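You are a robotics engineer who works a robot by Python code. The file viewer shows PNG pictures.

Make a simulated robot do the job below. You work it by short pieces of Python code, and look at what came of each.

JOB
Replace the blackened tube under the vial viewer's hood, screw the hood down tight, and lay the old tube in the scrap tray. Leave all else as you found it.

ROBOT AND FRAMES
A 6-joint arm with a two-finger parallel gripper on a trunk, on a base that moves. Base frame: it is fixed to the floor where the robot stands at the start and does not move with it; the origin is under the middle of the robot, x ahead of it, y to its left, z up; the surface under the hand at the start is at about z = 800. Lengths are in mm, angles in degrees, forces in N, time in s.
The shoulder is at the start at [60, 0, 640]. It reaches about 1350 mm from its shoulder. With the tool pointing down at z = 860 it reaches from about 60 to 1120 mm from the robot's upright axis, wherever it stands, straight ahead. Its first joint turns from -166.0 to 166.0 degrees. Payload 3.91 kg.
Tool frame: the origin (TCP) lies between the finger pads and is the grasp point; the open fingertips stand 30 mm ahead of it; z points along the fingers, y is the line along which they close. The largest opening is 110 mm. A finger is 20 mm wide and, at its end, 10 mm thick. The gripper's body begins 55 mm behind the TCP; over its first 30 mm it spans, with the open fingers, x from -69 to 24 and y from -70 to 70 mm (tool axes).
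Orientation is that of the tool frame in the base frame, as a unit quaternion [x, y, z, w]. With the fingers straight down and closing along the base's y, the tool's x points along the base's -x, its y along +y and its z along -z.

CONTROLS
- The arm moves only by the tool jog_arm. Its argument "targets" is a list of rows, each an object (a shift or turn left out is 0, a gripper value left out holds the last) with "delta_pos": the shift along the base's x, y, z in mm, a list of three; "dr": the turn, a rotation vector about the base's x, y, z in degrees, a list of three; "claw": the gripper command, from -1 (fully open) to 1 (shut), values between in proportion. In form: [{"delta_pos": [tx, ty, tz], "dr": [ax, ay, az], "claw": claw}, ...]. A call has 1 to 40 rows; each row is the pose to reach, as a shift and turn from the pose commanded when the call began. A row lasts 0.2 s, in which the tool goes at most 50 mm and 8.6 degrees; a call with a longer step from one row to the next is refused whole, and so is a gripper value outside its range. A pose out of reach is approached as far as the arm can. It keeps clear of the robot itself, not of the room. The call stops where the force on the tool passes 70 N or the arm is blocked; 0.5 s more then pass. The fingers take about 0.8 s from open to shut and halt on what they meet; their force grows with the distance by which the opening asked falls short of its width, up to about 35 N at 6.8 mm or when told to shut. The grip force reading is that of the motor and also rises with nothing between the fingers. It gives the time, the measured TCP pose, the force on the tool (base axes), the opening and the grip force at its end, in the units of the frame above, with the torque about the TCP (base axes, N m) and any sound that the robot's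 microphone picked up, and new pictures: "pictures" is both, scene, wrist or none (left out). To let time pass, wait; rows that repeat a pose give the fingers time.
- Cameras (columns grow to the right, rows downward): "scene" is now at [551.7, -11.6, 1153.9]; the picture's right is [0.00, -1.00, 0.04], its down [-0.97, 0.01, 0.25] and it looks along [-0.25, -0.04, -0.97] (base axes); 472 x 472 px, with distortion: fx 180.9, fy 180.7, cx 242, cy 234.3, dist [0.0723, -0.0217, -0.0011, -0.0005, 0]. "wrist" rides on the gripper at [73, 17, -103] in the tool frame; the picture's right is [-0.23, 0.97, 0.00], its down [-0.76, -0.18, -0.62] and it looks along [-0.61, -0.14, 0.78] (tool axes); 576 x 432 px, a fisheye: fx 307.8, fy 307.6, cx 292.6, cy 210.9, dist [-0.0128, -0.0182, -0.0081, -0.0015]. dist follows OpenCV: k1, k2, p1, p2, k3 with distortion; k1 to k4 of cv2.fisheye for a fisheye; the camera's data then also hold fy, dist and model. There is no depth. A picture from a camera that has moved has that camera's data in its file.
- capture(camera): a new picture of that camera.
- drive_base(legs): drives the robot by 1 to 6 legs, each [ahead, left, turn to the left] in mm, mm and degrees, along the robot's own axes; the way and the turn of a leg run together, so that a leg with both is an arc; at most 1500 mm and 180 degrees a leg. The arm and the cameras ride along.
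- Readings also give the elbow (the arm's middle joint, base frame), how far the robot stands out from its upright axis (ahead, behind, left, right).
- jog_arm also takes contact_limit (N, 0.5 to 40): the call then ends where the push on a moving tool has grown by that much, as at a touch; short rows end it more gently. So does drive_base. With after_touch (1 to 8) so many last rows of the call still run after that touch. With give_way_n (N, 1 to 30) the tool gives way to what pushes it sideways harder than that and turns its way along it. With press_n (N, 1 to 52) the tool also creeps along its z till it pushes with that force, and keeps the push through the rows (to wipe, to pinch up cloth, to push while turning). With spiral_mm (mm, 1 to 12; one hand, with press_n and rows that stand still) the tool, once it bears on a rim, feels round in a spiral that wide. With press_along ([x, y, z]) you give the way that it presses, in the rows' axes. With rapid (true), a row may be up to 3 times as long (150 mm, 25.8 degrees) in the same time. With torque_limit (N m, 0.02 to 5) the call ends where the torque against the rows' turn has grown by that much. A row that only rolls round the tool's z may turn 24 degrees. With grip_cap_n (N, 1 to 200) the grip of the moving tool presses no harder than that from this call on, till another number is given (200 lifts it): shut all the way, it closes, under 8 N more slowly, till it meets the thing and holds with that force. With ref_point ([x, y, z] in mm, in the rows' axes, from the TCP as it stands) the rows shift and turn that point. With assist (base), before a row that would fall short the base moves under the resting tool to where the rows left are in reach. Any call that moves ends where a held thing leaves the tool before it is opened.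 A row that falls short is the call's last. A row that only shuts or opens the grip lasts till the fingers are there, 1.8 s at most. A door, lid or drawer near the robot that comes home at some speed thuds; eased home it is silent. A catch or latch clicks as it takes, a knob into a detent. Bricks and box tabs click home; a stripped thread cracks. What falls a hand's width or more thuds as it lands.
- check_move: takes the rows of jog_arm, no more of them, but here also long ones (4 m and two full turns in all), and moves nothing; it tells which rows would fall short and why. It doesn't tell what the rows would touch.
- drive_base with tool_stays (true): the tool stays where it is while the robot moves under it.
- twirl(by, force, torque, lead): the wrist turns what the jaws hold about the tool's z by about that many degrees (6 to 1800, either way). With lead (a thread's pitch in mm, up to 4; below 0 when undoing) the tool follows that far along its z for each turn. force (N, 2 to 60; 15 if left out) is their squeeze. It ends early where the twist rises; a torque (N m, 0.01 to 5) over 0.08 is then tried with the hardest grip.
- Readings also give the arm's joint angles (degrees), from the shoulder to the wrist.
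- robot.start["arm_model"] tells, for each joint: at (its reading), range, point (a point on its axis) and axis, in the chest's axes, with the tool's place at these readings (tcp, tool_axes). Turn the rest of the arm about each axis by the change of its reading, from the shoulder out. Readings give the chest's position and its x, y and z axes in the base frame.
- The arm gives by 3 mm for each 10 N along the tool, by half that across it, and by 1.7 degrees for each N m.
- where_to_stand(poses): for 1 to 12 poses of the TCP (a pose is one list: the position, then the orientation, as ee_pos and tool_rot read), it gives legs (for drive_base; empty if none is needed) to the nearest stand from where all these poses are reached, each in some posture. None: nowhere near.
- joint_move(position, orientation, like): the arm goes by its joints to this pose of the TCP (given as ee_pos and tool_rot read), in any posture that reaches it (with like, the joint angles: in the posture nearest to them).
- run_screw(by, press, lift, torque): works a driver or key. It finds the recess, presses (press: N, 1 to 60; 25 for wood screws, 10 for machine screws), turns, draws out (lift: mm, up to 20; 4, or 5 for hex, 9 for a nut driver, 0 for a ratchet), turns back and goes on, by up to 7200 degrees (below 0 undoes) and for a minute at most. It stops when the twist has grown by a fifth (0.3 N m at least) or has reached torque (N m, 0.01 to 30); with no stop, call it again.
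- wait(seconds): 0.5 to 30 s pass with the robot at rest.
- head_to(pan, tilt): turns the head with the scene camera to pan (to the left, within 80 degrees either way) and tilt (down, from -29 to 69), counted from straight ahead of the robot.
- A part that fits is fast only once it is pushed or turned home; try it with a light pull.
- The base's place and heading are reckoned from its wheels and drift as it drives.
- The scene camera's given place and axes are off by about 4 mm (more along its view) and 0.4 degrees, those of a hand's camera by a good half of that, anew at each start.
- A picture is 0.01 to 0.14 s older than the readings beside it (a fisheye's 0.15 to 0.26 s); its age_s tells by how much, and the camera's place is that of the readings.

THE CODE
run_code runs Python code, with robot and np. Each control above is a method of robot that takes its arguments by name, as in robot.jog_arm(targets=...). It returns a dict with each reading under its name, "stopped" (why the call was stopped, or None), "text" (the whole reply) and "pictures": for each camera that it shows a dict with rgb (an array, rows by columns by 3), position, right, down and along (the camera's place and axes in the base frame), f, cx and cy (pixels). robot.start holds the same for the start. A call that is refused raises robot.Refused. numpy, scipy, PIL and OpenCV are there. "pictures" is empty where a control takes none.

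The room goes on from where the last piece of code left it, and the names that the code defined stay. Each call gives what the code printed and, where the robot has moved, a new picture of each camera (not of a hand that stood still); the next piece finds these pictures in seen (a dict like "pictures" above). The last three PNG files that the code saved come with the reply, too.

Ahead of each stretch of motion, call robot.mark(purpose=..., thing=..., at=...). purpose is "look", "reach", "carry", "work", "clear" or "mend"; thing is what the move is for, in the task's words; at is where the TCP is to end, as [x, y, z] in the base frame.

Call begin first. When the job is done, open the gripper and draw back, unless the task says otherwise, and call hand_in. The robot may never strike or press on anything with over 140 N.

Request:
begin()

```text
The code runs in /workdir/runs/start0.
time: 0.0
ee_pos: [466.1, -8.5, 1118.1]
tool_rot: [0.0, 1.0, 0.0, 0.0]
wrist_force: [0.0, -1.0, 0.5]
wrist_torque: [0.0, 0.0, 0.02]
finger_gap: 110.1
grasp_force: 0.3
joint angles: [1.1, -17.6, 0.0, 101.4, 0.0, 96.2, -1.1]
elbow: [-77.3, 4.0, 1219.2]
robot x, y, heading: [-2.4, 0.9, -0.2]
stands out: [584.0, 305.0, 305.0, 305.0]
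chest position: [60.8, 0.5, 639.4]
chest axes: [[1.0, 0.0, -0.0015], [0.0, 1.0, 0.0], [0.0015, 0.0, 1.0]]
head pan, tilt: [-2.1, 14.4]
at 0 s; pictures: scene, wrist
```

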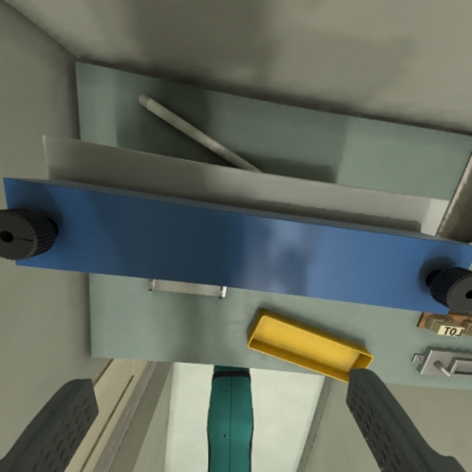

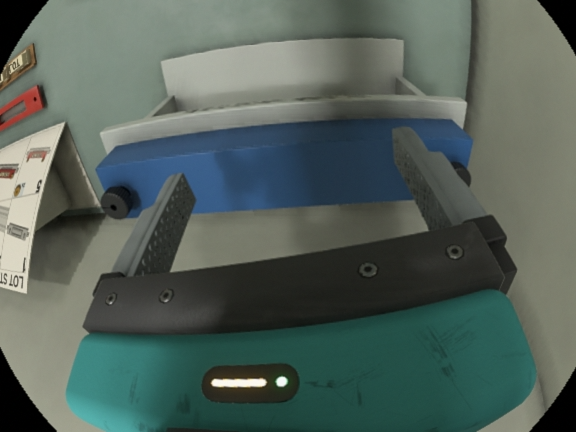

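```python
import numpy as np, cv2
from PIL import Image
s=robot.start
for k,v in s.items():
    if k not in('pictures',): print(k, v)
for c,p in s['pictures'].items():
    print(c,{k:v for k,v in p.items() if k!='rgb'})
    im=Image.fromarray(p['rgb']); im=im.resize((im.width*3,im.height*3),Image.LANCZOS); im.save(f'{c}0.png')
print([m for m in dir(robot) if not m.startswith('_')])
```

```text
stopped None
text time: 0.0
ee_pos: [466.1, -8.5, 1118.1]
tool_rot: [0.0, 1.0, 0.0, 0.0]
wrist_force: [0.0, -1.0, 0.5]
wrist_torque: [0.0, 0.0, 0.02]
finger_gap: 110.1
grasp_force: 0.3
joint angles: [1.1, -17.6, 0.0, 101.4, 0.0, 96.2, -1.1]
elbow: [-77.3, 4.0, 1219.2]
robot x, y, heading: [-2.4, 0.9, -0.2]
stands out: [584.0, 305.0, 305.0, 305.0]
chest position: [60.8, 0.5, 639.4]
chest axes: [[1.0, 0.0, -0.0015], [0.0, 1.0, 0.0], [0.0015, 0.0, 1.0]]
head pan, tilt: [-2.1, 14.4]
time 0.0
ee_pos [466.1, -8.5, 1118.1]
tool_rot [0.0, 1.0, 0.0, 0.0]
wrist_force [0.0, -1.0, 0.5]
wrist_torque [0.0, 0.0, 0.02]
finger_gap 110.1
grasp_force 0.3
joint angles [1.1, -17.6, 0.0, 101.4, 0.0, 96.2, -1.1]
elbow [-77.3, 4.0, 1219.2]
robot x, y, heading [-2.4, 0.9, -0.2]
stands out [584.0, 305.0, 305.0, 305.0]
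chest position [60.8, 0.5, 639.4]
chest axes [[1.0, 0.0, -0.0015], [0.0, 1.0, 0.0], [0.0015, 0.0, 1.0]]
head pan, tilt [-2.1, 14.4]
arm_model {'at': [1.14, -17.64, 0.0, 101.37, -0.02, 96.19, -1.15], 'range': [[-164.0, 164.0], [-84.0, 118.0], [0.0, 0.0], [2.0, 147.0], [-164.0, 164.0], [-115.0, 115.0], [-172.0, 172.0]], 'point': [[-0.7, 0.0, -149.4], [-1.0, 0.0, 0.6], [-55.1, 1.1, 170.0], [-137.4, 2.7, 579.3], [31.5, -0.7, 644.7], [401.2, -8.0, 685.9], [401.4, -8.0, 615.9]], 'axis': [[0.0015, 0.0, -1.0], [0.0199, 0.9998, 0.0], [0.0, 0.0, 0.0], [0.0199, 0.9998, 0.0], [0.9937, -0.0197, 0.1107], [0.0199, 0.9998, -0.0004], [0.0029, -0.0004, -1.0]], 'slides': [False, False, False, False, False, False, False], 'tcp': [401.8, -8.1, 480.9], 'tool_axes': [[-1.0, -0.0001, -0.0029], [-0.0001, 1.0, -0.0004], [0.0029, -0.0004, -1.0]]}
scene {'position': array([ 551.7,  -11.6, 1153.9]), 'right': array([ 1.000e-04, -9.993e-01,  3.770e-02]), 'down': array([-0.9686,  0.0093,  0.2483]), 'along': array([-0.2485, -0.0365, -0.968 ]), 'f': 180.9, 'cx': 242.0, 'cy': 234.3, 'fy': 180.7, 'dist': array([ 0.0723, -0.0217, -0.0011, -0.0005,  0.    ]), 'model': 'radial', 'age_s': 0.028}
wrist {'position': array([ 391. ,    8.3, 1220.9]), 'right': array([ 0.2275,  0.9738, -0.0015]), 'down': array([ 0.7615, -0.1769,  0.6235]), 'along': array([ 0.607 , -0.143 , -0.7817]), 'f': 307.8, 'cx': 292.6, 'cy': 210.9, 'fy': 307.6, 'dist': array([-0.0128, -0.0182, -0.0081, -0.0015]), 'model': 'fisheye', 'age_s': 0.18}
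['Refused', 'start']
at 0 s; pictures: scene0.png, wrist0.png
```

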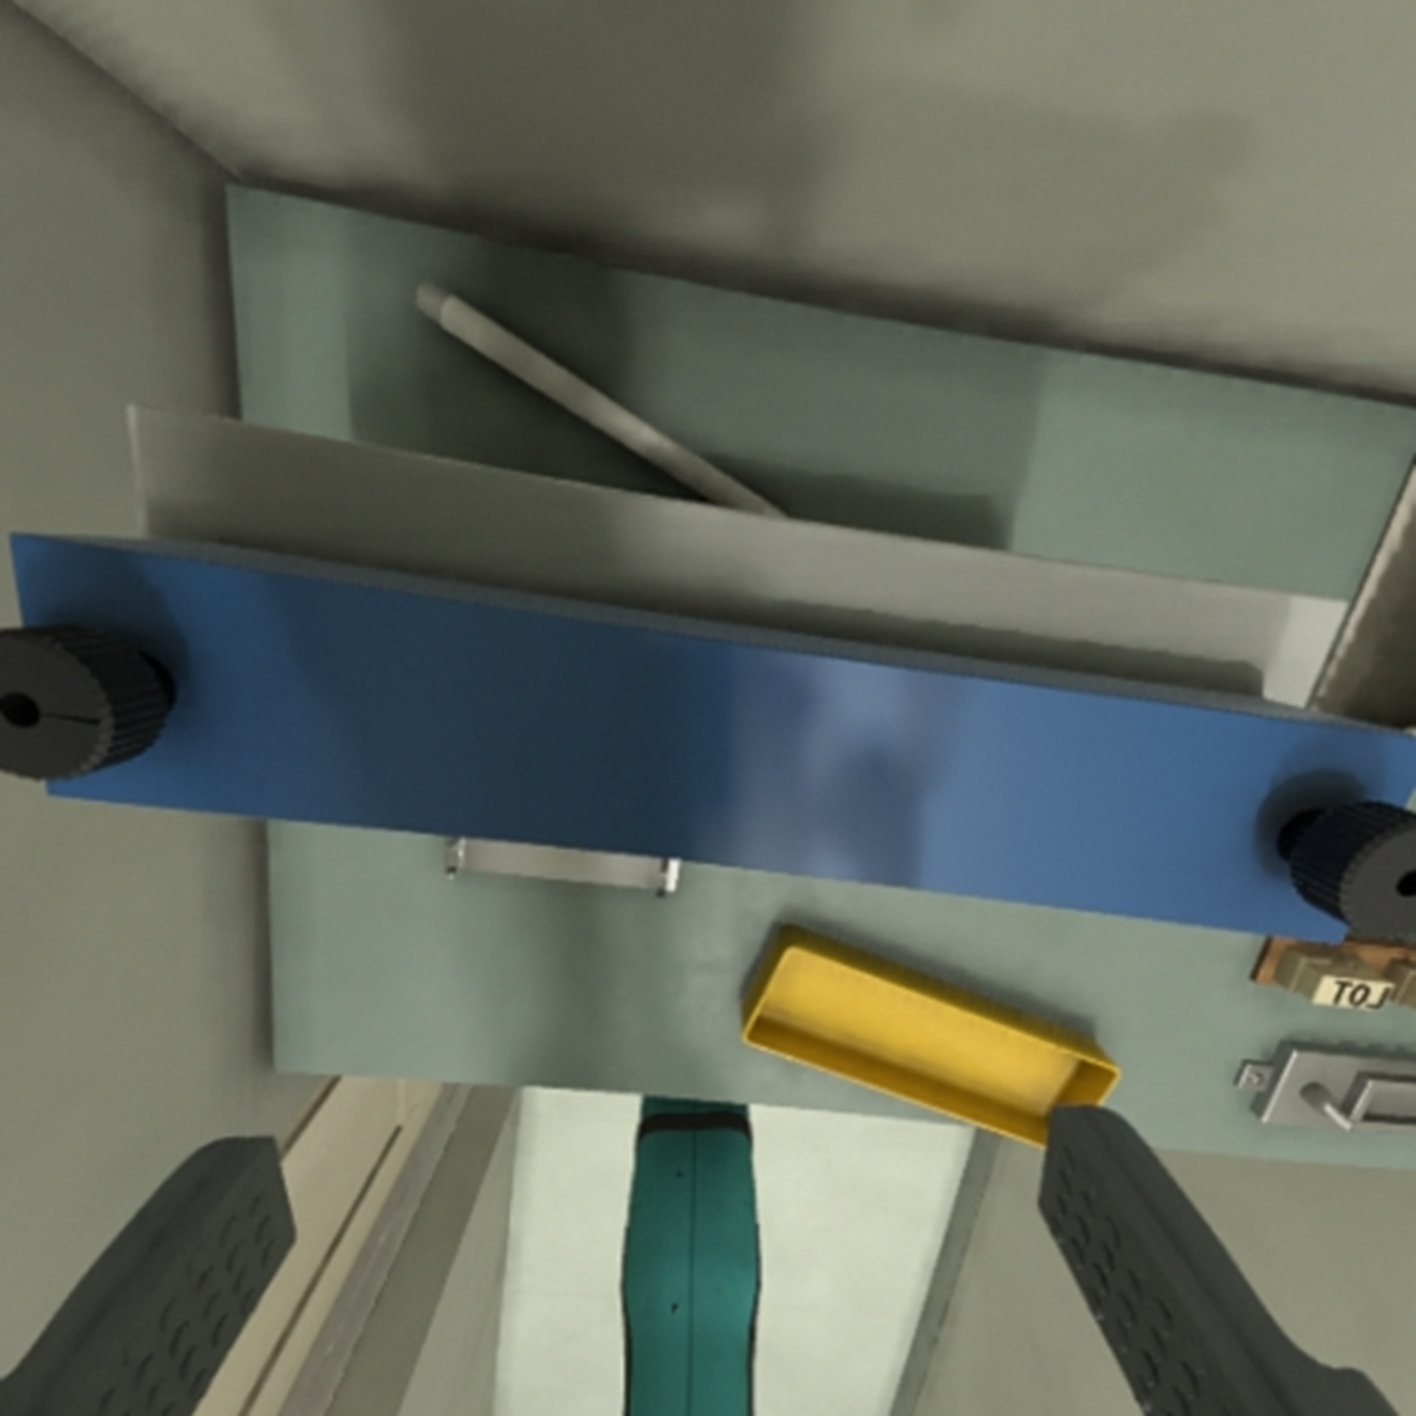

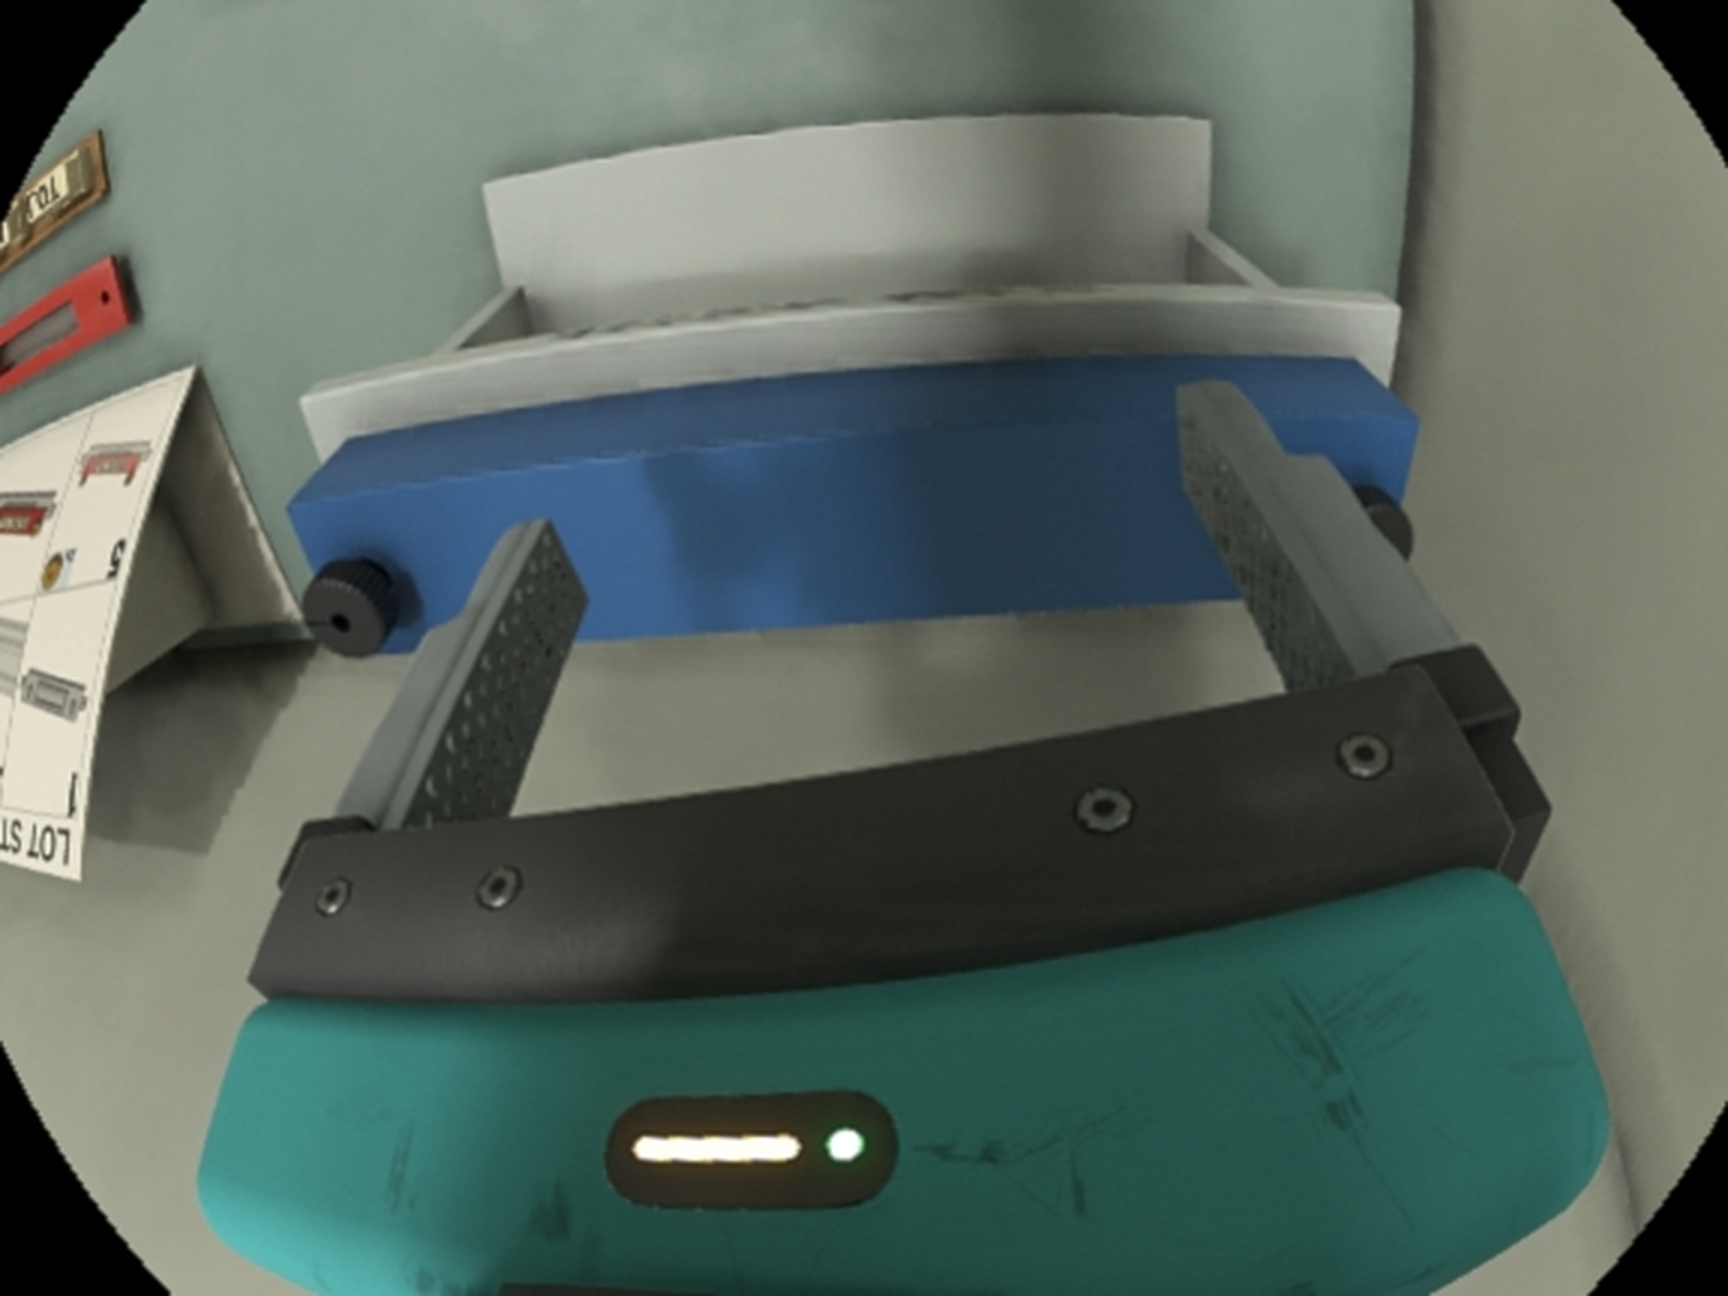

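```python
from scipy.spatial.transform import Rotation as R
def K(p): return np.array([[p['f'],0,p['cx']],[0,p.get('fy',p['f']),p['cy']],[0,0,1.]])
def Rc(p): return np.array([p['right'],p['down'],p['along']],float)
def ray(p,u,v):
    pt=np.array([[[u,v]]],float)
    if p['model']=='fisheye': n=cv2.fisheye.undistortPoints(pt,K(p),np.array(p['dist'],float))[0,0]
    else: n=cv2.undistortPointsIter(pt,K(p),np.array(p['dist'],float),None,None,(3,100,1e-9))[0,0]
    d=Rc(p).T@np.array([n[0],n[1],1]); return np.array(p['position'],float), d/np.linalg.norm(d)
def proj(p,X):
    X=np.atleast_2d(np.array(X,float)); c=(X-p['position'])@Rc(p).T
    if p['model']=='fisheye':
        r=np.hypot(c[:,0],c[:,1]); th=np.arctan2(r,c[:,2]); k=p['dist']
        td=th*(1+k[0]*th**2+k[1]*th**4+k[2]*th**6+k[3]*th**8); s=td/np.maximum(r,1e-9)
        uv=np.c_[p['f']*c[:,0]*s+p['cx'],p['fy']*c[:,1]*s+p['cy']]; uv[th>1.35]=-1e4; return uv
    k=p['dist']; x=c[:,0]/c[:,2]; y=c[:,1]/c[:,2]; r2=x*x+y*y; g=1+k[0]*r2+k[1]*r2**2+k[4]*r2**3
    xd=x*g+2*k[2]*x*y+k[3]*(r2+2*x*x); yd=y*g+k[2]*(r2+2*y*y)+2*k[3]*x*y
    uv=np.c_[p['f']*xd+p['cx'],p['fy']*yd+p['cy']]; uv[(c[:,2]<=0)|(r2>4)]=-1e4; return uv
def atz(p,u,v,z):
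    o,d=ray(p,u,v); return o+d*(z-o[2])/d[2]
def tri(*obs):
    A=np.zeros((3,3));b=np.zeros(3);rs=[]
    for p,u,v in obs:
        o,d=ray(p,u,v);M=np.eye(3)-np.outer(d,d);A+=M;b+=M@o;rs.append((o,M))
    X=np.linalg.solve(A,b); return X.round(1),[round(float(np.linalg.norm(M@(X-o))),1) for o,M in rs]
def up(u,v,k=3,x0=0,y0=0): return (u+.5)/k-.5+x0,(v+.5)/k-.5+y0
def big(p,name,k=3,box=None,gamma=1):
    a=p['rgb']
    if gamma!=1: a=(255*(a/255.)**gamma).astype(np.uint8)
    im=Image.fromarray(a)
    if box: im=im.crop(box)
    im.resize((im.width*k,im.height*k),Image.LANCZOS).save(name)
np.set_printoptions(suppress=True,precision=2)
S0,W0=s['pictures']['scene'],s['pictures']['wrist']
print('knob R top',tri((S0,*up(1410,883)),(W0,*up(340,622))))
print('hood near right top',tri((S0,*up(1341,944)),(W0,*up(289,508))))
print('hood near left top',tri((S0,*up(49,795)),(W0,*up(1418,420))))
for n,uv in dict(tube_end=(425,297),tube_mid=(760,510),tblFL=(228,185),tblNL=(275,1070),tblNR=(1410,1168),tblFR=(1410,408),thing1=(450,878),thing2=(672,893),lot=(1255,978),metal=(1240,1080)).items(): print(n,atz(S0,*up(*uv),800))
for n,uv in dict(t1=(790,948),t2=(745,1040),t3=(1118,1072),t4=(1045,1145)).items(): print(n,atz(S0,*up(*uv),830))
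for n,uv in dict(b1=(484,185),b2=(1211,121),red=(115,257),card=(195,367),card2=(305,622)).items(): print(n,atz(W0,*up(*uv),805))
```

```text
knob R top (array([ 485.4, -159.1, 1052.6]), [0.5, 0.5])
hood near right top (array([ 456.7, -171.6, 1034.8]), [0.1, 0.1])
hood near left top (array([ 502. ,  123. , 1035.2]), [3.4, 3.4])
tube_end [686.99 136.55 800.  ]
tube_mid [583.44 -45.2  800.  ]
tblFL [731.63 225.22 800.  ]
tblNL [183.49 309.67 800.  ]
tblNR [  41.97 -612.76  800.  ]
tblFR [ 635.45 -425.36  800.  ]
thing1 [336.26 169.56 800.  ]
thing2 [318.5  15.2 800. ]
lot [ 240.39 -428.24  800.  ]
metal [ 144.11 -437.54  800.  ]
t1 [293.88 -67.39 830.  ]
t2 [219.79 -36.79 830.  ]
t3 [ 187.11 -310.25  830.  ]
t4 [ 120.55 -265.04  830.  ]
b1 [ 410.66 -186.51  805.  ]
b2 [460.44 144.81 805.  ]
red [ 335.05 -441.91  805.  ]
card [ 429.13 -411.78  805.  ]
card2 [ 617.97 -436.89  805.  ]
at 0 s; pictures: none, as the robot has not moved
```

```python
from PIL import ImageDraw
def ortho(p,z,xr,yr,res,name=None,grid=50,gamma=1):
    xs=np.arange(xr[1],xr[0],-res); ys=np.arange(yr[1],yr[0],-res)
    Y,X=np.meshgrid(ys,xs); uv=proj(p,np.c_[X.ravel(),Y.ravel(),np.full(X.size,z)]).astype(np.float32)
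    a=cv2.remap(p['rgb'],uv[:,0].reshape(X.shape),uv[:,1].reshape(X.shape),cv2.INTER_CUBIC)
    if gamma!=1: a=(255*(a/255.)**gamma).astype(np.uint8)
    im=Image.fromarray(a); d=ImageDraw.Draw(im,'RGBA')
    if grid:
        for x in np.arange(np.ceil(xr[0]/grid)*grid,xr[1],grid):
            r=(xr[1]-x)/res; d.line([(0,r),(im.width,r)],fill=(255,0,0,70)); d.text((2,r),str(int(x)),fill=(255,255,0,255))
        for y in np.arange(np.ceil(yr[0]/grid)*grid,yr[1],grid):
            c=(yr[1]-y)/res; d.line([(c,0),(c,im.height)],fill=(255,0,0,70)); d.text((c,2),str(int(y)),fill=(255,255,0,255))
    if name: im.save(name)
    return im
ortho(S0,800,(0,800),(-650,400),0.8,'a.png')
ortho(W0,800,(0,800),(-650,400),0.8,'b.png')
ortho(S0,1035,(420,600),(-200,160),0.3,'c.png',grid=20,gamma=.7)
```

```text
at 0 s; pictures: a.png, b.png, c.png
```

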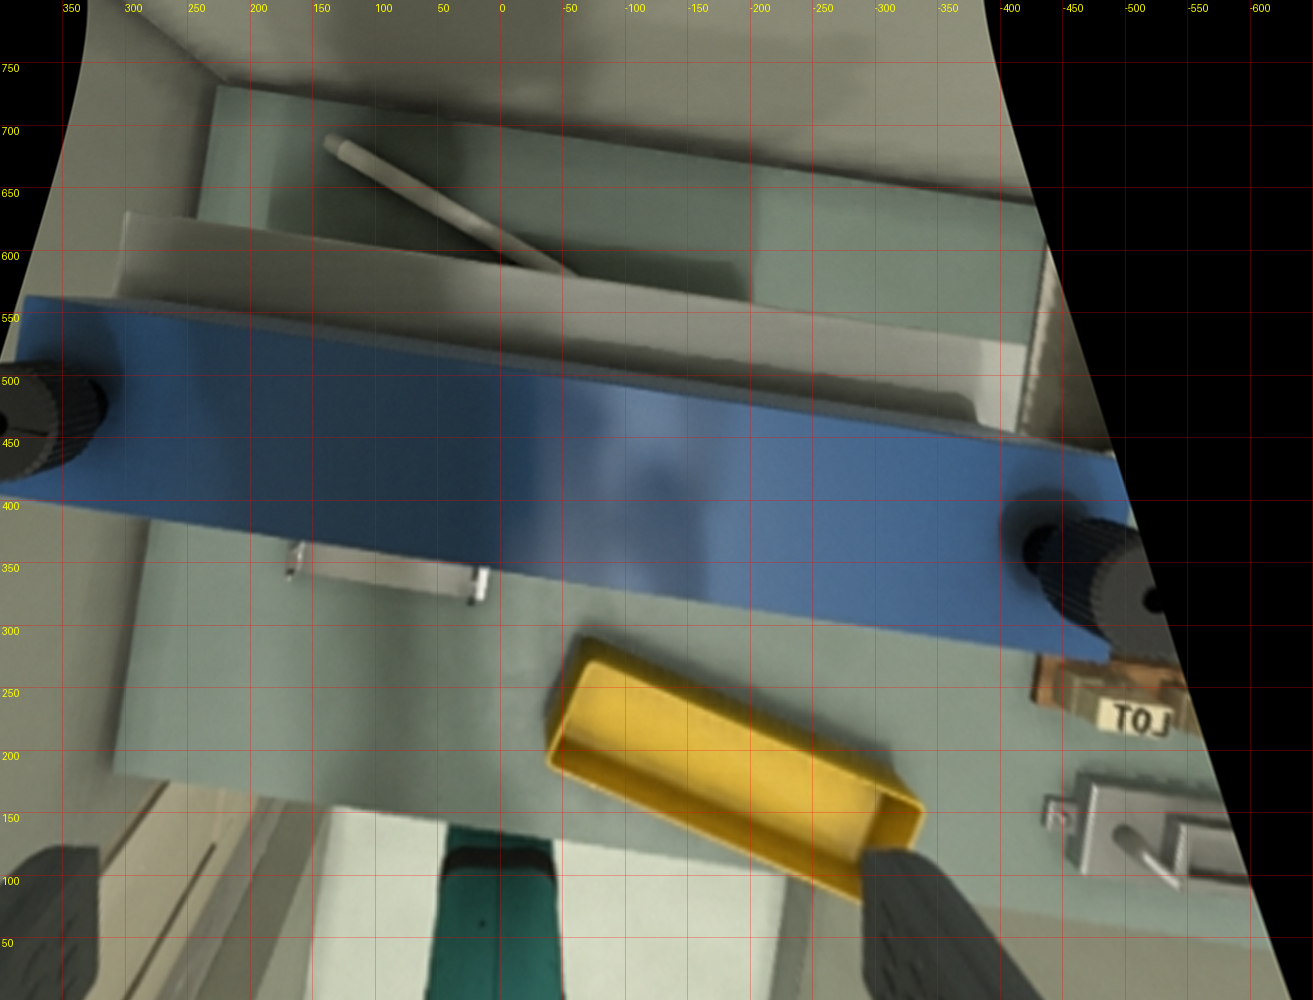

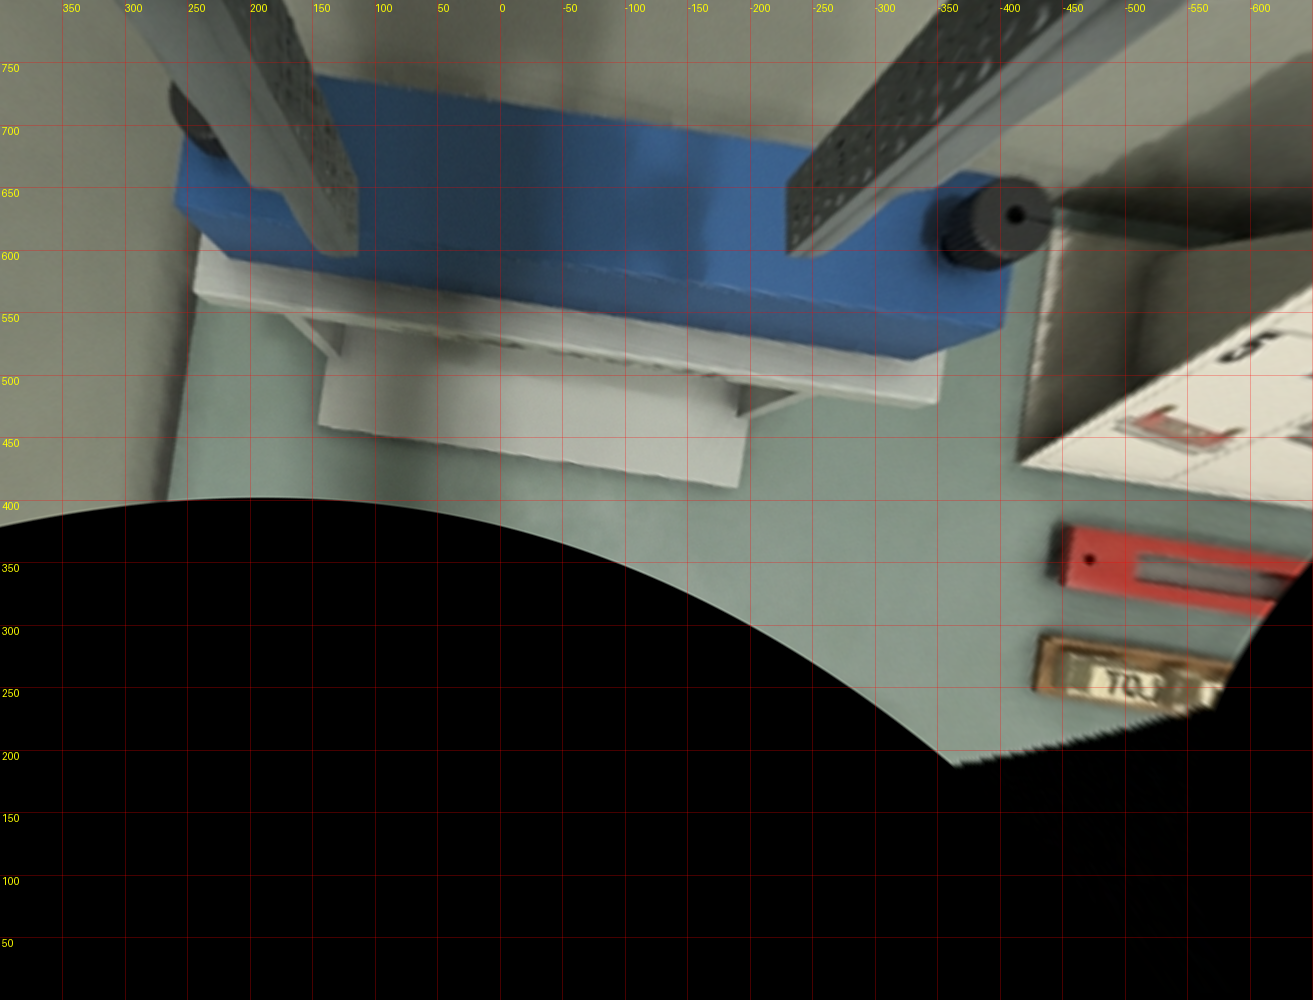

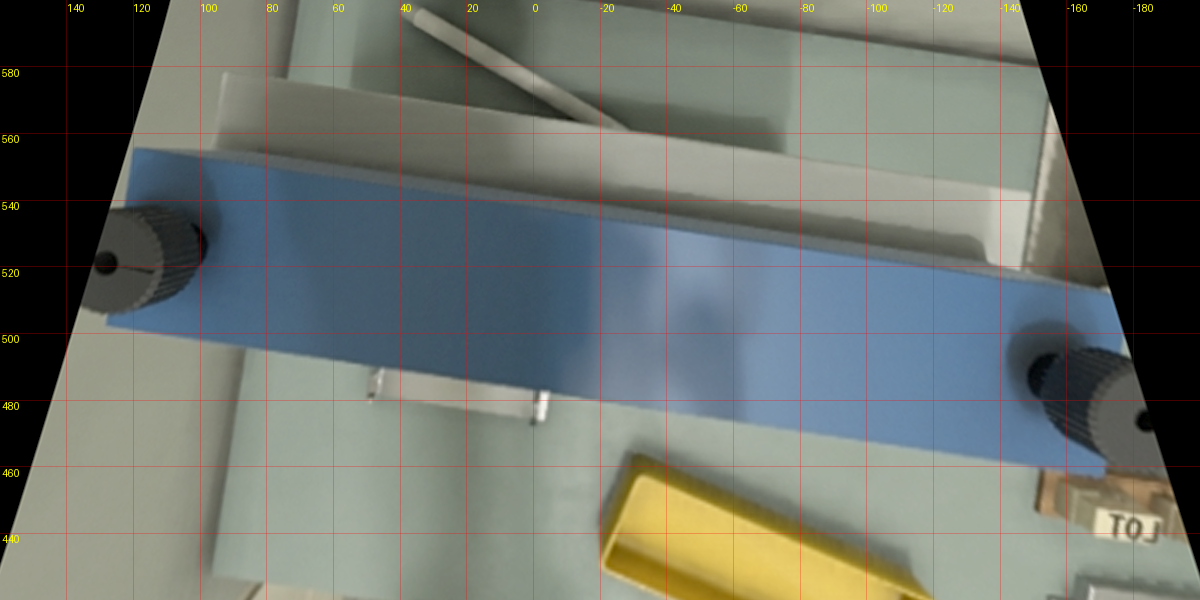

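```python
big(S0,'a.png',8,(120,80,280,190),.7)
big(S0,'b.png',10,(135,265,245,310),.8)
im=Image.new('RGB',(1500,700))
big(S0,'t.png',10,(0,200,70,270),.5); im.paste(Image.open('t.png'),(0,0))
big(W0,'t.png',10,(85,165,155,235),.5); im.paste(Image.open('t.png'),(750,0)); im.save('c.png')
print(atz(S0,*up(20,709),1052.6))
```

```text
[ 525.79  107.56 1052.6 ]
at 0 s; pictures: b.png, t.png, c.png
```

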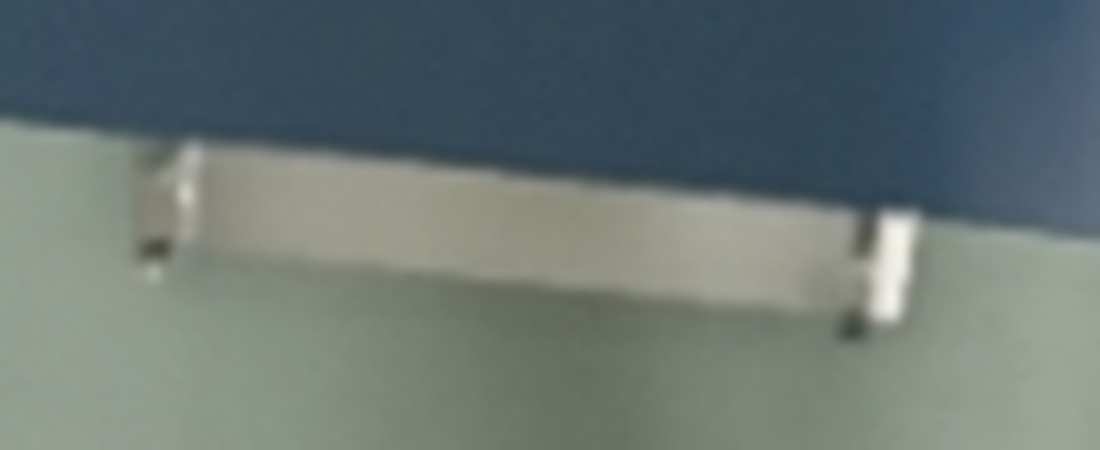

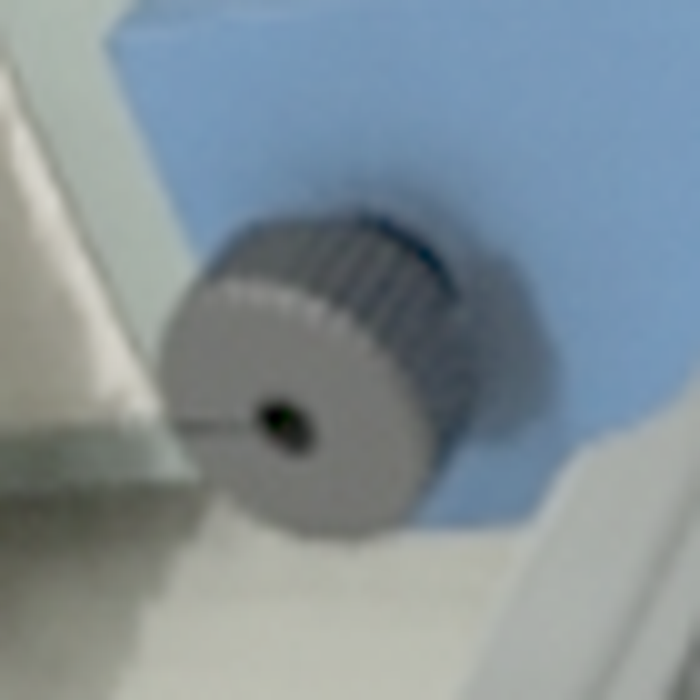

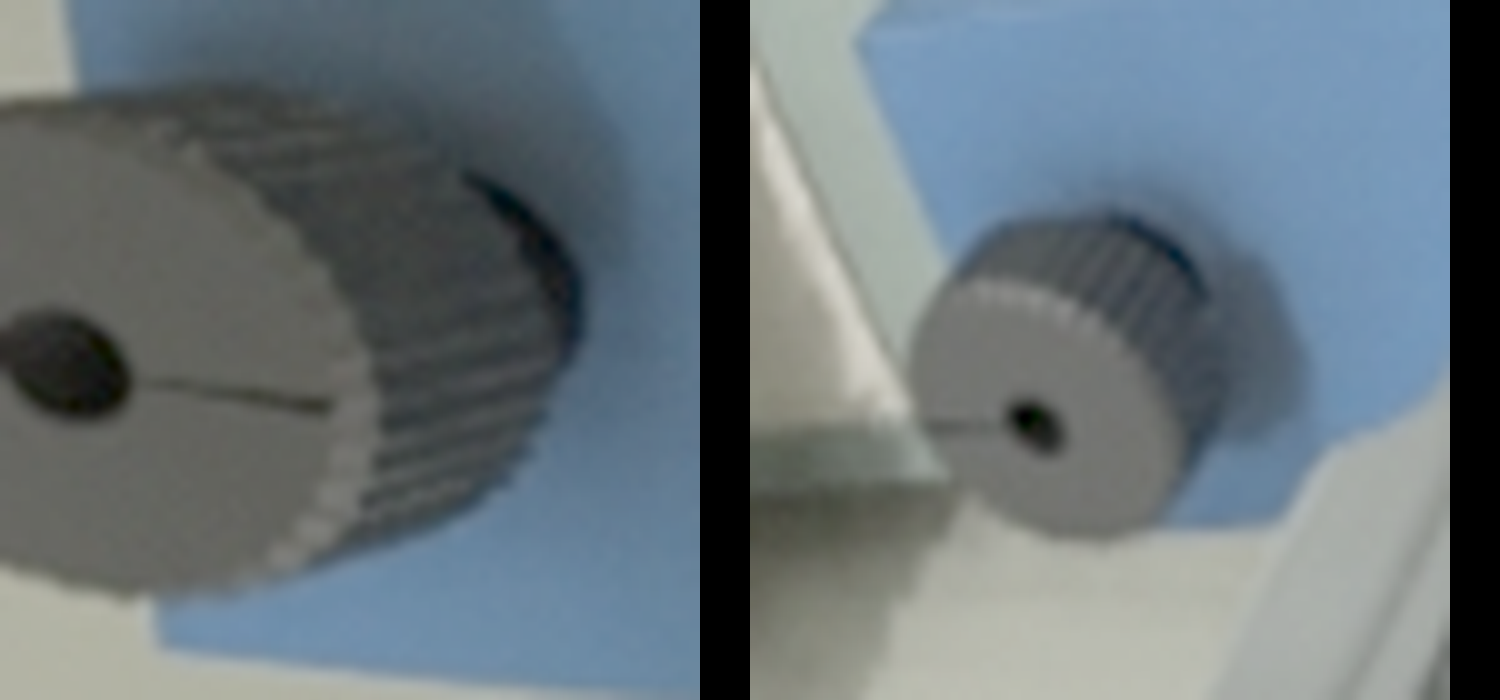

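```python
from scipy.ndimage import gaussian_filter1d
RD=R.from_quat([0,1,0,0])
def rot(yaw): return R.from_euler('z',yaw,degrees=True)*RD
def claw(g): return float(np.clip(1-g/55.,-1,1))
st=dict(p=np.array(s['ee_pos'],float),r=R.from_quat(s['tool_rot']),g=110.)
def yaw_of(r): 
    x=r.apply([1,0,0]); return np.degrees(np.arctan2(-x[1],-x[0]))
def sync(o): st['p']=np.array(o['ee_pos'],float); st['r']=R.from_quat(o['tool_rot'])
def show(o):
    print({k:o.get(k) for k in('stopped','time','ee_pos','wrist_force','wrist_torque','finger_gap','grasp_force','joint angles')},'yaw %.1f'%yaw_of(R.from_quat(o['tool_rot'])),'z',R.from_quat(o['tool_rot']).apply([0,0,1]).round(3).tolist())
    known=('time','ee_pos','tool_rot','wrist_force:','wrist_torque','finger_gap','grasp_force','joint angles','elbow','robot x','stands out','chest','head pan')
    for l in o['text'].split('\n'):
        if not l.startswith(known): print('   >',l)
def plan(wps,v=38,w=7.5,blend=15,ramp=2):
    """wps: list of (pos, rot or None, gap or None); smooth path with rounded corners"""
    P=[st['p']];Q=[st['r']];G=[st['g']]
    for p,r,g in wps:
        P.append(P[-1] if p is None else np.array(p,float));Q.append(Q[-1] if r is None else r);G.append(G[-1] if g is None else g)
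    T=[0]
    for i in range(1,len(P)): T.append(T[-1]+max(np.linalg.norm(P[i]-P[i-1])/v,np.degrees((Q[i]*Q[i-1].inv()).magnitude())/w,1e-3))
    T=np.array(T);N=1001;t=np.linspace(0,T[-1],N)
    PP=np.stack([np.interp(t,T,[p[k] for p in P]) for k in range(3)],1)
    if blend and len(P)>2:
        ext=np.r_[2*PP[0]-PP[:0:-1],PP,2*PP[-1]-PP[-2::-1]]
        PP=gaussian_filter1d(ext,blend/v/(t[1]),axis=0,mode='nearest')[N-1:2*N-1]
    n=max(int(np.ceil(T[-1]+ramp)),2)
    vel=np.minimum(1,np.minimum(np.arange(1,n+1),np.arange(n,0,-1))/(ramp+1.)); ts=np.cumsum(vel)/vel.sum()*T[-1]
    out=[]
    for tt in ts:
        i=min(np.searchsorted(T,tt,side='right'),len(T)-1);f=(tt-T[i-1])/(T[i]-T[i-1])
        r=R.from_rotvec((Q[i]*Q[i-1].inv()).as_rotvec()*f)*Q[i-1]
        out.append((np.array([np.interp(tt,t,PP[:,k]) for k in range(3)]),r,G[i-1]+(G[i]-G[i-1])*f))
    out[-1]=(P[-1],Q[-1],G[-1]); return out
def rows_of(pl,grip=True):
    rows=[]
    for p,r,g in pl:
        d={'delta_pos':(p-st['p']).tolist(),'dr':np.degrees((r*st['r'].inv()).as_rotvec()).tolist()}
        if grip: d['claw']=claw(g)
        rows.append(d)
    return rows
def run(pl,**kw):
    for i in range(0,len(pl),40):
        part=pl[i:i+40]; grip=any(abs(g-st['g'])>1e-6 for _,_,g in part)
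        o=robot.jog_arm(targets=rows_of(part,grip),**kw)
        st['p'],st['r'],st['g']=part[-1]
        if o['stopped'] or 'press_n' in kw or 'give_way_n' in kw: sync(o)
        if o['stopped']: break
    show(o); st['o']=o; return o
def go(wps,v=38,w=7.5,blend=15,ramp=2,**kw): return run(plan(wps,v,w,blend,ramp),**kw)
def grip(g,**kw):
    o=robot.jog_arm(targets=[{'claw':claw(g)}],**kw); st['g']=g; show(o); st['o']=o; return o
NL=np.array([525.8,107.6]);NR=np.array([485.4,-159.1])
robot.mark(purpose='reach',thing="hood's left thumb nut",at=[*NL,1069])
o=go([([*NL,1102],rot(-8.6),46)])
```

```text
{'stopped': None, 'time': 2.5, 'ee_pos': [522.4, 106.1, 1102.6], 'wrist_force': [0.0, -0.6, -0.6], 'wrist_torque': [0.02, 0.0, -0.01], 'finger_gap': 45.6, 'grasp_force': 0.1, 'joint angles': [-13.1, -11.3, 0.0, 97.8, -0.2, 93.4, 21.6]} yaw -8.4 z [-0.002, -0.002, -1.0]
   > joints allow a turn about the tool's z of: [150.0, -190.0]
at 2 s; pictures: scene, wrist
```

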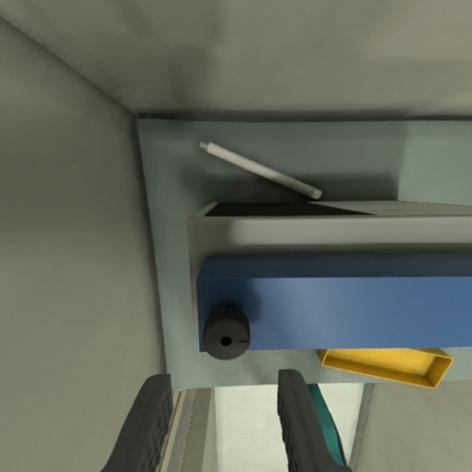

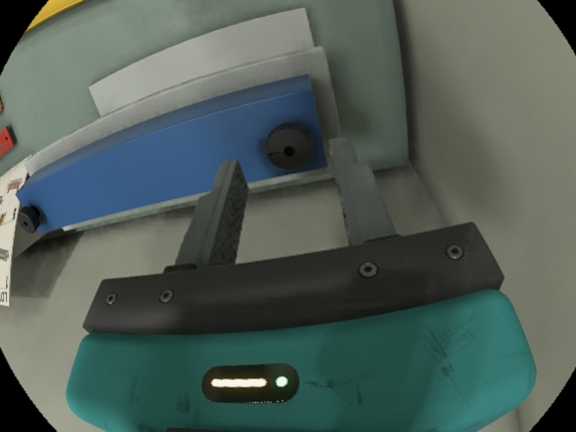

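```python
S1,W1=seen['scene'],seen['wrist']
for p in (S1,W1): print({k:v for k,v in p.items() if k in('position','right','down','along','age_s')})
c=robot.capture(camera='scene'); print(c['text'])
print(o['text'])
big(S1,'a.png',4,(120,90,472,400),.7);big(W1,'b.png',4,(80,0,440,260),.7)
```

```text
{'position': array([ 608. ,   90.8, 1138.6]), 'right': array([-0.15, -0.99,  0.04]), 'down': array([-0.96,  0.15,  0.25]), 'along': array([-0.25, -0.  , -0.97]), 'age_s': 0.038}
{'position': array([ 452.7,  136.7, 1205. ]), 'right': array([ 0.37,  0.93, -0.  ]), 'down': array([ 0.73, -0.28,  0.62]), 'along': array([ 0.58, -0.23, -0.78]), 'age_s': 0.191}
taken
time: 2.5
ee_pos: [522.4, 106.1, 1102.6]
tool_rot: [0.073, 0.997, -0.001, -0.001]
wrist_force: [0.0, -0.6, -0.6]
wrist_torque: [0.02, 0.0, -0.01]
finger_gap: 45.6
grasp_force: 0.1
joint angles: [-13.1, -11.3, 0.0, 97.8, -0.2, 93.4, 21.6]
elbow: [-8.9, -14.8, 1227.1]
joints allow a turn about the tool's z of: [150.0, -190.0]
robot x, y, heading: [-2.4, 0.9, -0.2]
stands out: [645.0, 305.0, 305.0, 305.0]
chest position: [61.1, 0.7, 639.4]
chest axes: [[1.0, 0.0, -0.002], [0.0, 1.0, -0.0002], [0.002, 0.0002, 1.0]]
head pan, tilt: [-2.1, 14.4]
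at 2 s; pictures: a.png, b.png
```

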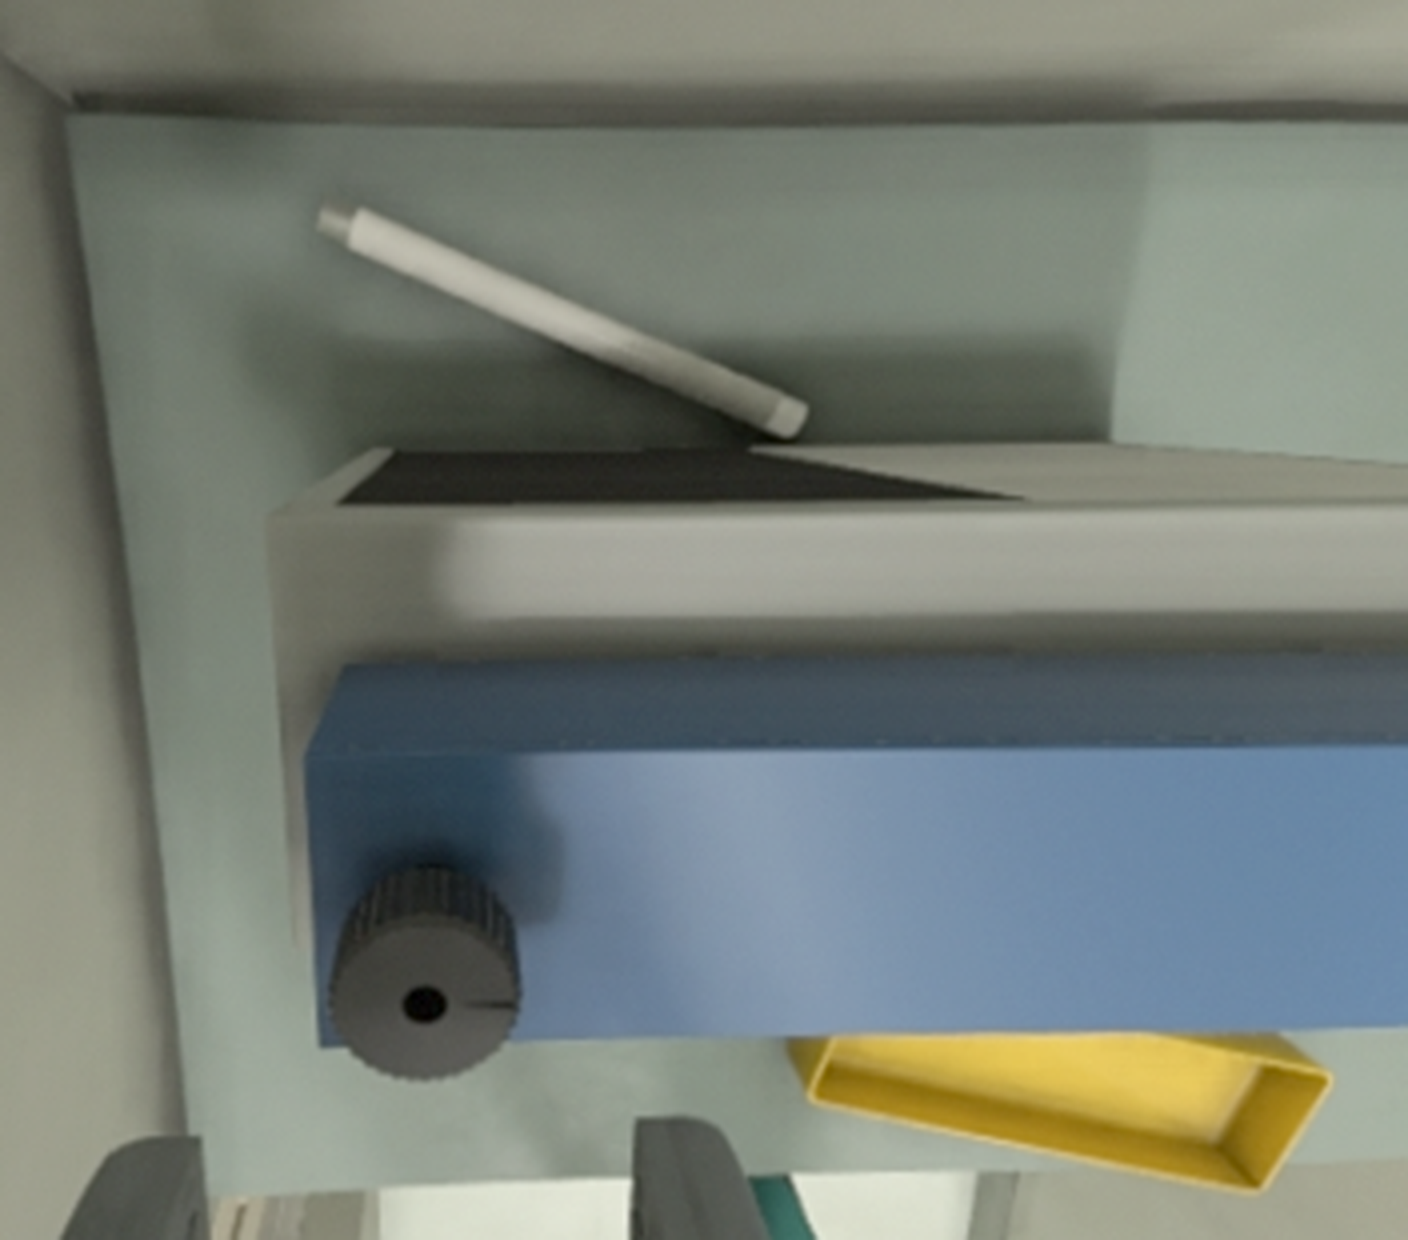

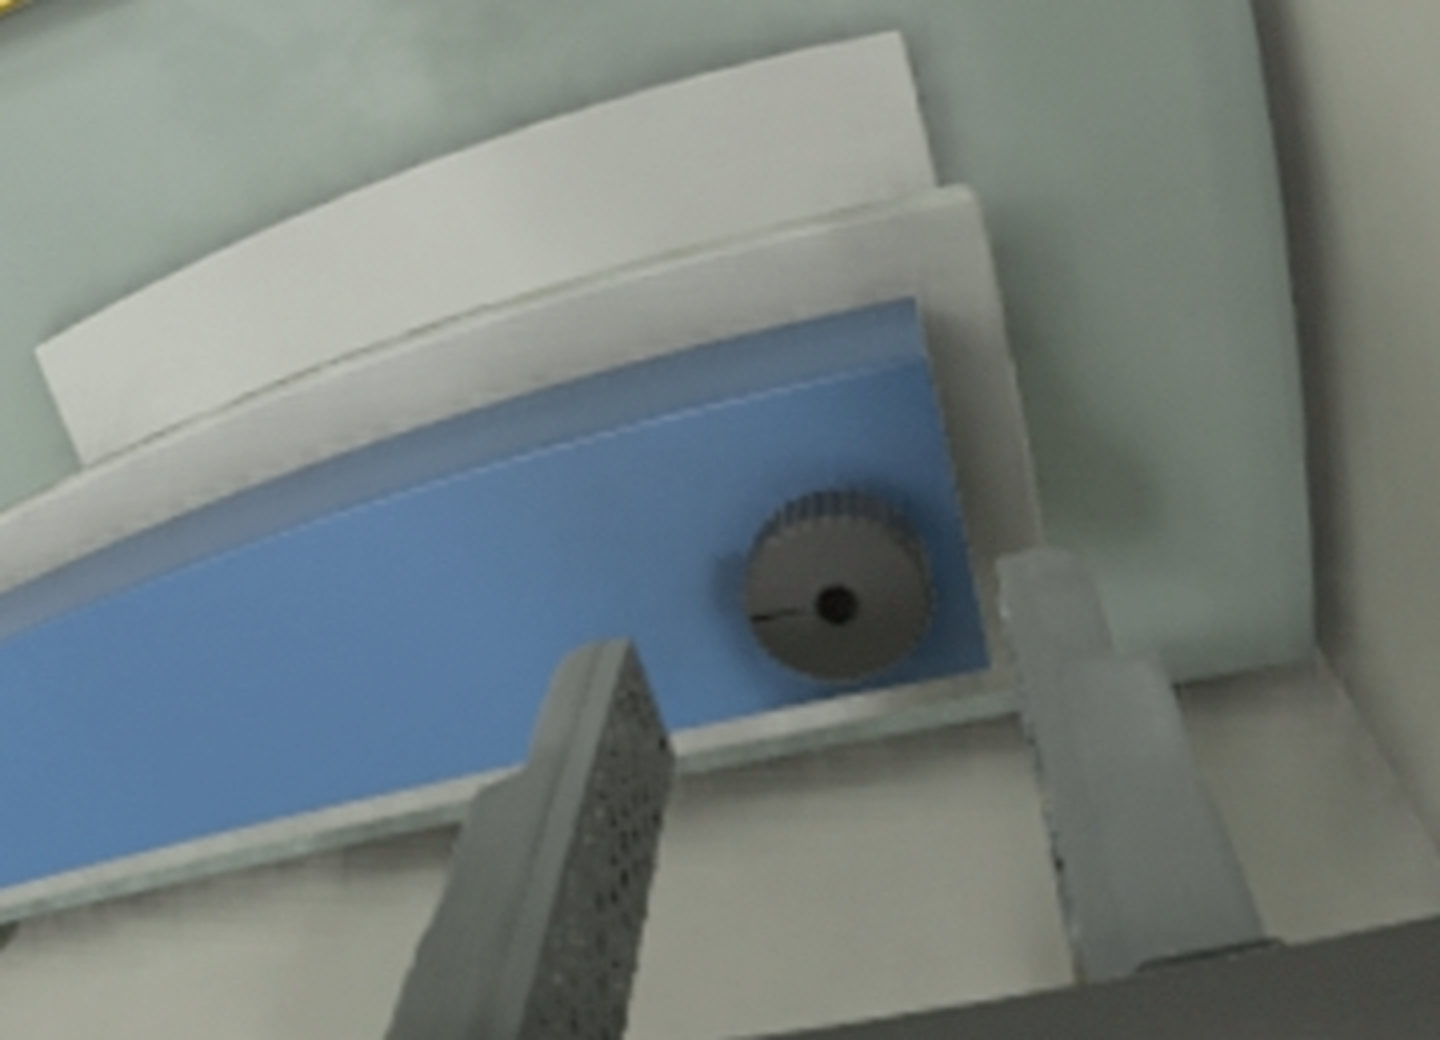

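```python
a=lambda u,v:(S1,*up(u,v,4,120,90)); b=lambda u,v:(W1,*up(u,v,4,80,0))
s0=lambda u,v:(S0,*up(u,v)); w0=lambda u,v:(W0,*up(u,v))
th=np.radians(-8.6); EX=np.array([np.cos(th),np.sin(th),0]); EY=np.array([-np.sin(th),np.cos(th),0]); C0=np.array([505.6,-25.8,0])
def loc(X): X=np.array(X,float)-C0; return np.array([X@EX,X@EY,X[2]]).round(1)
def wor(a,b,z): return C0+a*EX+b*EY+np.array([0,0,z])
def T(n,*obs):
    X,e=tri(*obs); print(n,X,'loc',loc(X),e); return X
T('nutL',a(424,1004),b(837,605)); T('nutL3',a(424,1004),b(837,605),s0(20,709))
T('hood FL top',a(305,758),b(991,667)); T('hood FL top3',a(305,758),b(991,667),s0(11,532))
T('hood NL top',a(320,1048),b(925,355)); T('hood NL top4',a(320,1048),b(925,355),s0(49,795),w0(1418,420))
T('hood NL bot',b(915,296),w0(1355,360))
T('deck NL top',b(975,194),w0(1399,309))
T('deck FL top',a(267,515),s0(129,405))
T('base NL',b(900,31),w0(1211,121));T('base NR',b(36,351),w0(484,185))
T('tube L end',a(321,217),s0(421,293))
T('tbl FL',a(66,115),s0(228,185),b(1312,660))
for n,q in dict(tubeL=a(321,217),tubeR=a(803,423),panelL=a(378,449),panelM=a(750,447),panelR=a(1112,442)).items():
    X=atz(*q,808);print(n,X,loc(X))
for n,q in dict(back1=a(66,115),back2=a(700,127),back3=a(1400,124),left=a(190,1190),wallc=a(72,97)).items():
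    X=atz(*q,800);print(n,X,loc(X))
# wall corner: vertical line
for q in [(S1,0,10),(S0,0,0),(W1,*up(1440,850,4,80,0)),(W1,*up(1322,655,4,80,0)),a(0,55),a(72,97),s0(240,178),s0(10,3)]:
    o_,d=ray(*q); print(o_[:2],d[:2]/np.linalg.norm(d[:2]), np.degrees(np.arctan2(d[1],d[0])))
T('tray a',a(812,1099),s0(745,1040));T('tray b',a(1331,1078),s0(1118,1072))
```

```text
nutL [ 525.6  106.9 1052.8] loc [  -0.1  134.2 1052.8] [1.8, 1.8]
nutL3 [ 525.7  106.9 1053. ] loc [   0.   134.2 1053. ] [1.8, 1.9, 0.2]
hood FL top [ 555.3  121.8 1032.3] loc [  27.1  153.4 1032.3] [2.0, 2.0]
hood FL top3 [ 555.6  121.8 1032.6] loc [  27.4  153.4 1032.6] [1.8, 2.2, 0.5]
hood NL top [ 501.8  129.8 1033.3] loc [ -27.   153.3 1033.3] [2.0, 2.0]
hood NL top4 [ 502.2  127.9 1032.3] loc [ -26.3  151.5 1032.3] [3.9, 0.7, 2.2, 5.7]
hood NL bot [505.2 127.  982.6] loc [-23.2 151.  982.6] [1.3, 1.3]
deck NL top [491.  143.9 980.5] loc [-39.8 165.6 980.5] [1.3, 1.3]
deck FL top [589.1 134.  987.7] loc [ 58.7 170.5 987.7] [0.4, 0.4]
base NL [460.5 147.6 798. ] loc [-70.5 164.7 798. ] [1.2, 1.2]
base NR [ 410.3 -188.7  799.5] loc [ -69.9 -175.3  799.5] [0.7, 0.7]
tube L end [683.9 134.5 810.1] loc [152.3 185.2 810.1] [1.0, 1.0]
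tbl FL [727.9 220.4 808. ] loc [183.  276.7 808. ] [2.8, 0.5, 2.3]
tubeL [683.48 135.19 808.  ] [151.8 185.8 808. ]
tubeR [571.29 -59.94 808.  ] [ 70.1 -23.9 808. ]
panelL [589.17 130.16 808.  ] [ 59.3 166.7 808. ]
panelM [564.44 -35.95 808.  ] [ 59.7  -1.2 808. ]
panelR [ 540.53 -195.79  808.  ] [  60.  -162.9  808. ]
back1 [732.24 226.42 800.  ] [186.4 283.3 800. ]
back2 [695.98 -24.   800.  ] [188.   30.2 800. ]
back3 [ 652.51 -311.86  800.  ] [ 188.  -260.9  800. ]
left [188.68 312.39 800.  ] [-363.9  287.   800. ]
wallc [737.86 222.27 800.  ] [192.6 280.  800. ]
[608.   90.8] [0.71 0.71] 45.05062100600833
[551.7 -11.6] [0.62 0.79] 51.97519073349465
[452.7 136.7] [0.95 0.31] 17.89080653932504
[452.7 136.7] [0.95 0.3 ] 17.495554213046983
[608.   90.8] [0.69 0.72] 46.41788033411869
[608.   90.8] [0.7  0.71] 45.352025525248145
[551.7 -11.6] [0.62 0.78] 51.53450625201563
[551.7 -11.6] [0.62 0.79] 51.768593293991785
tray a [220.8 -36.7 831.1] loc [-280.   -53.4  831.1] [0.1, 0.1]
tray b [ 190.4 -307.3  833.1] loc [-269.6 -325.5  833.1] [0.2, 0.2]
at 2 s; pictures: none, as the robot has not moved
```

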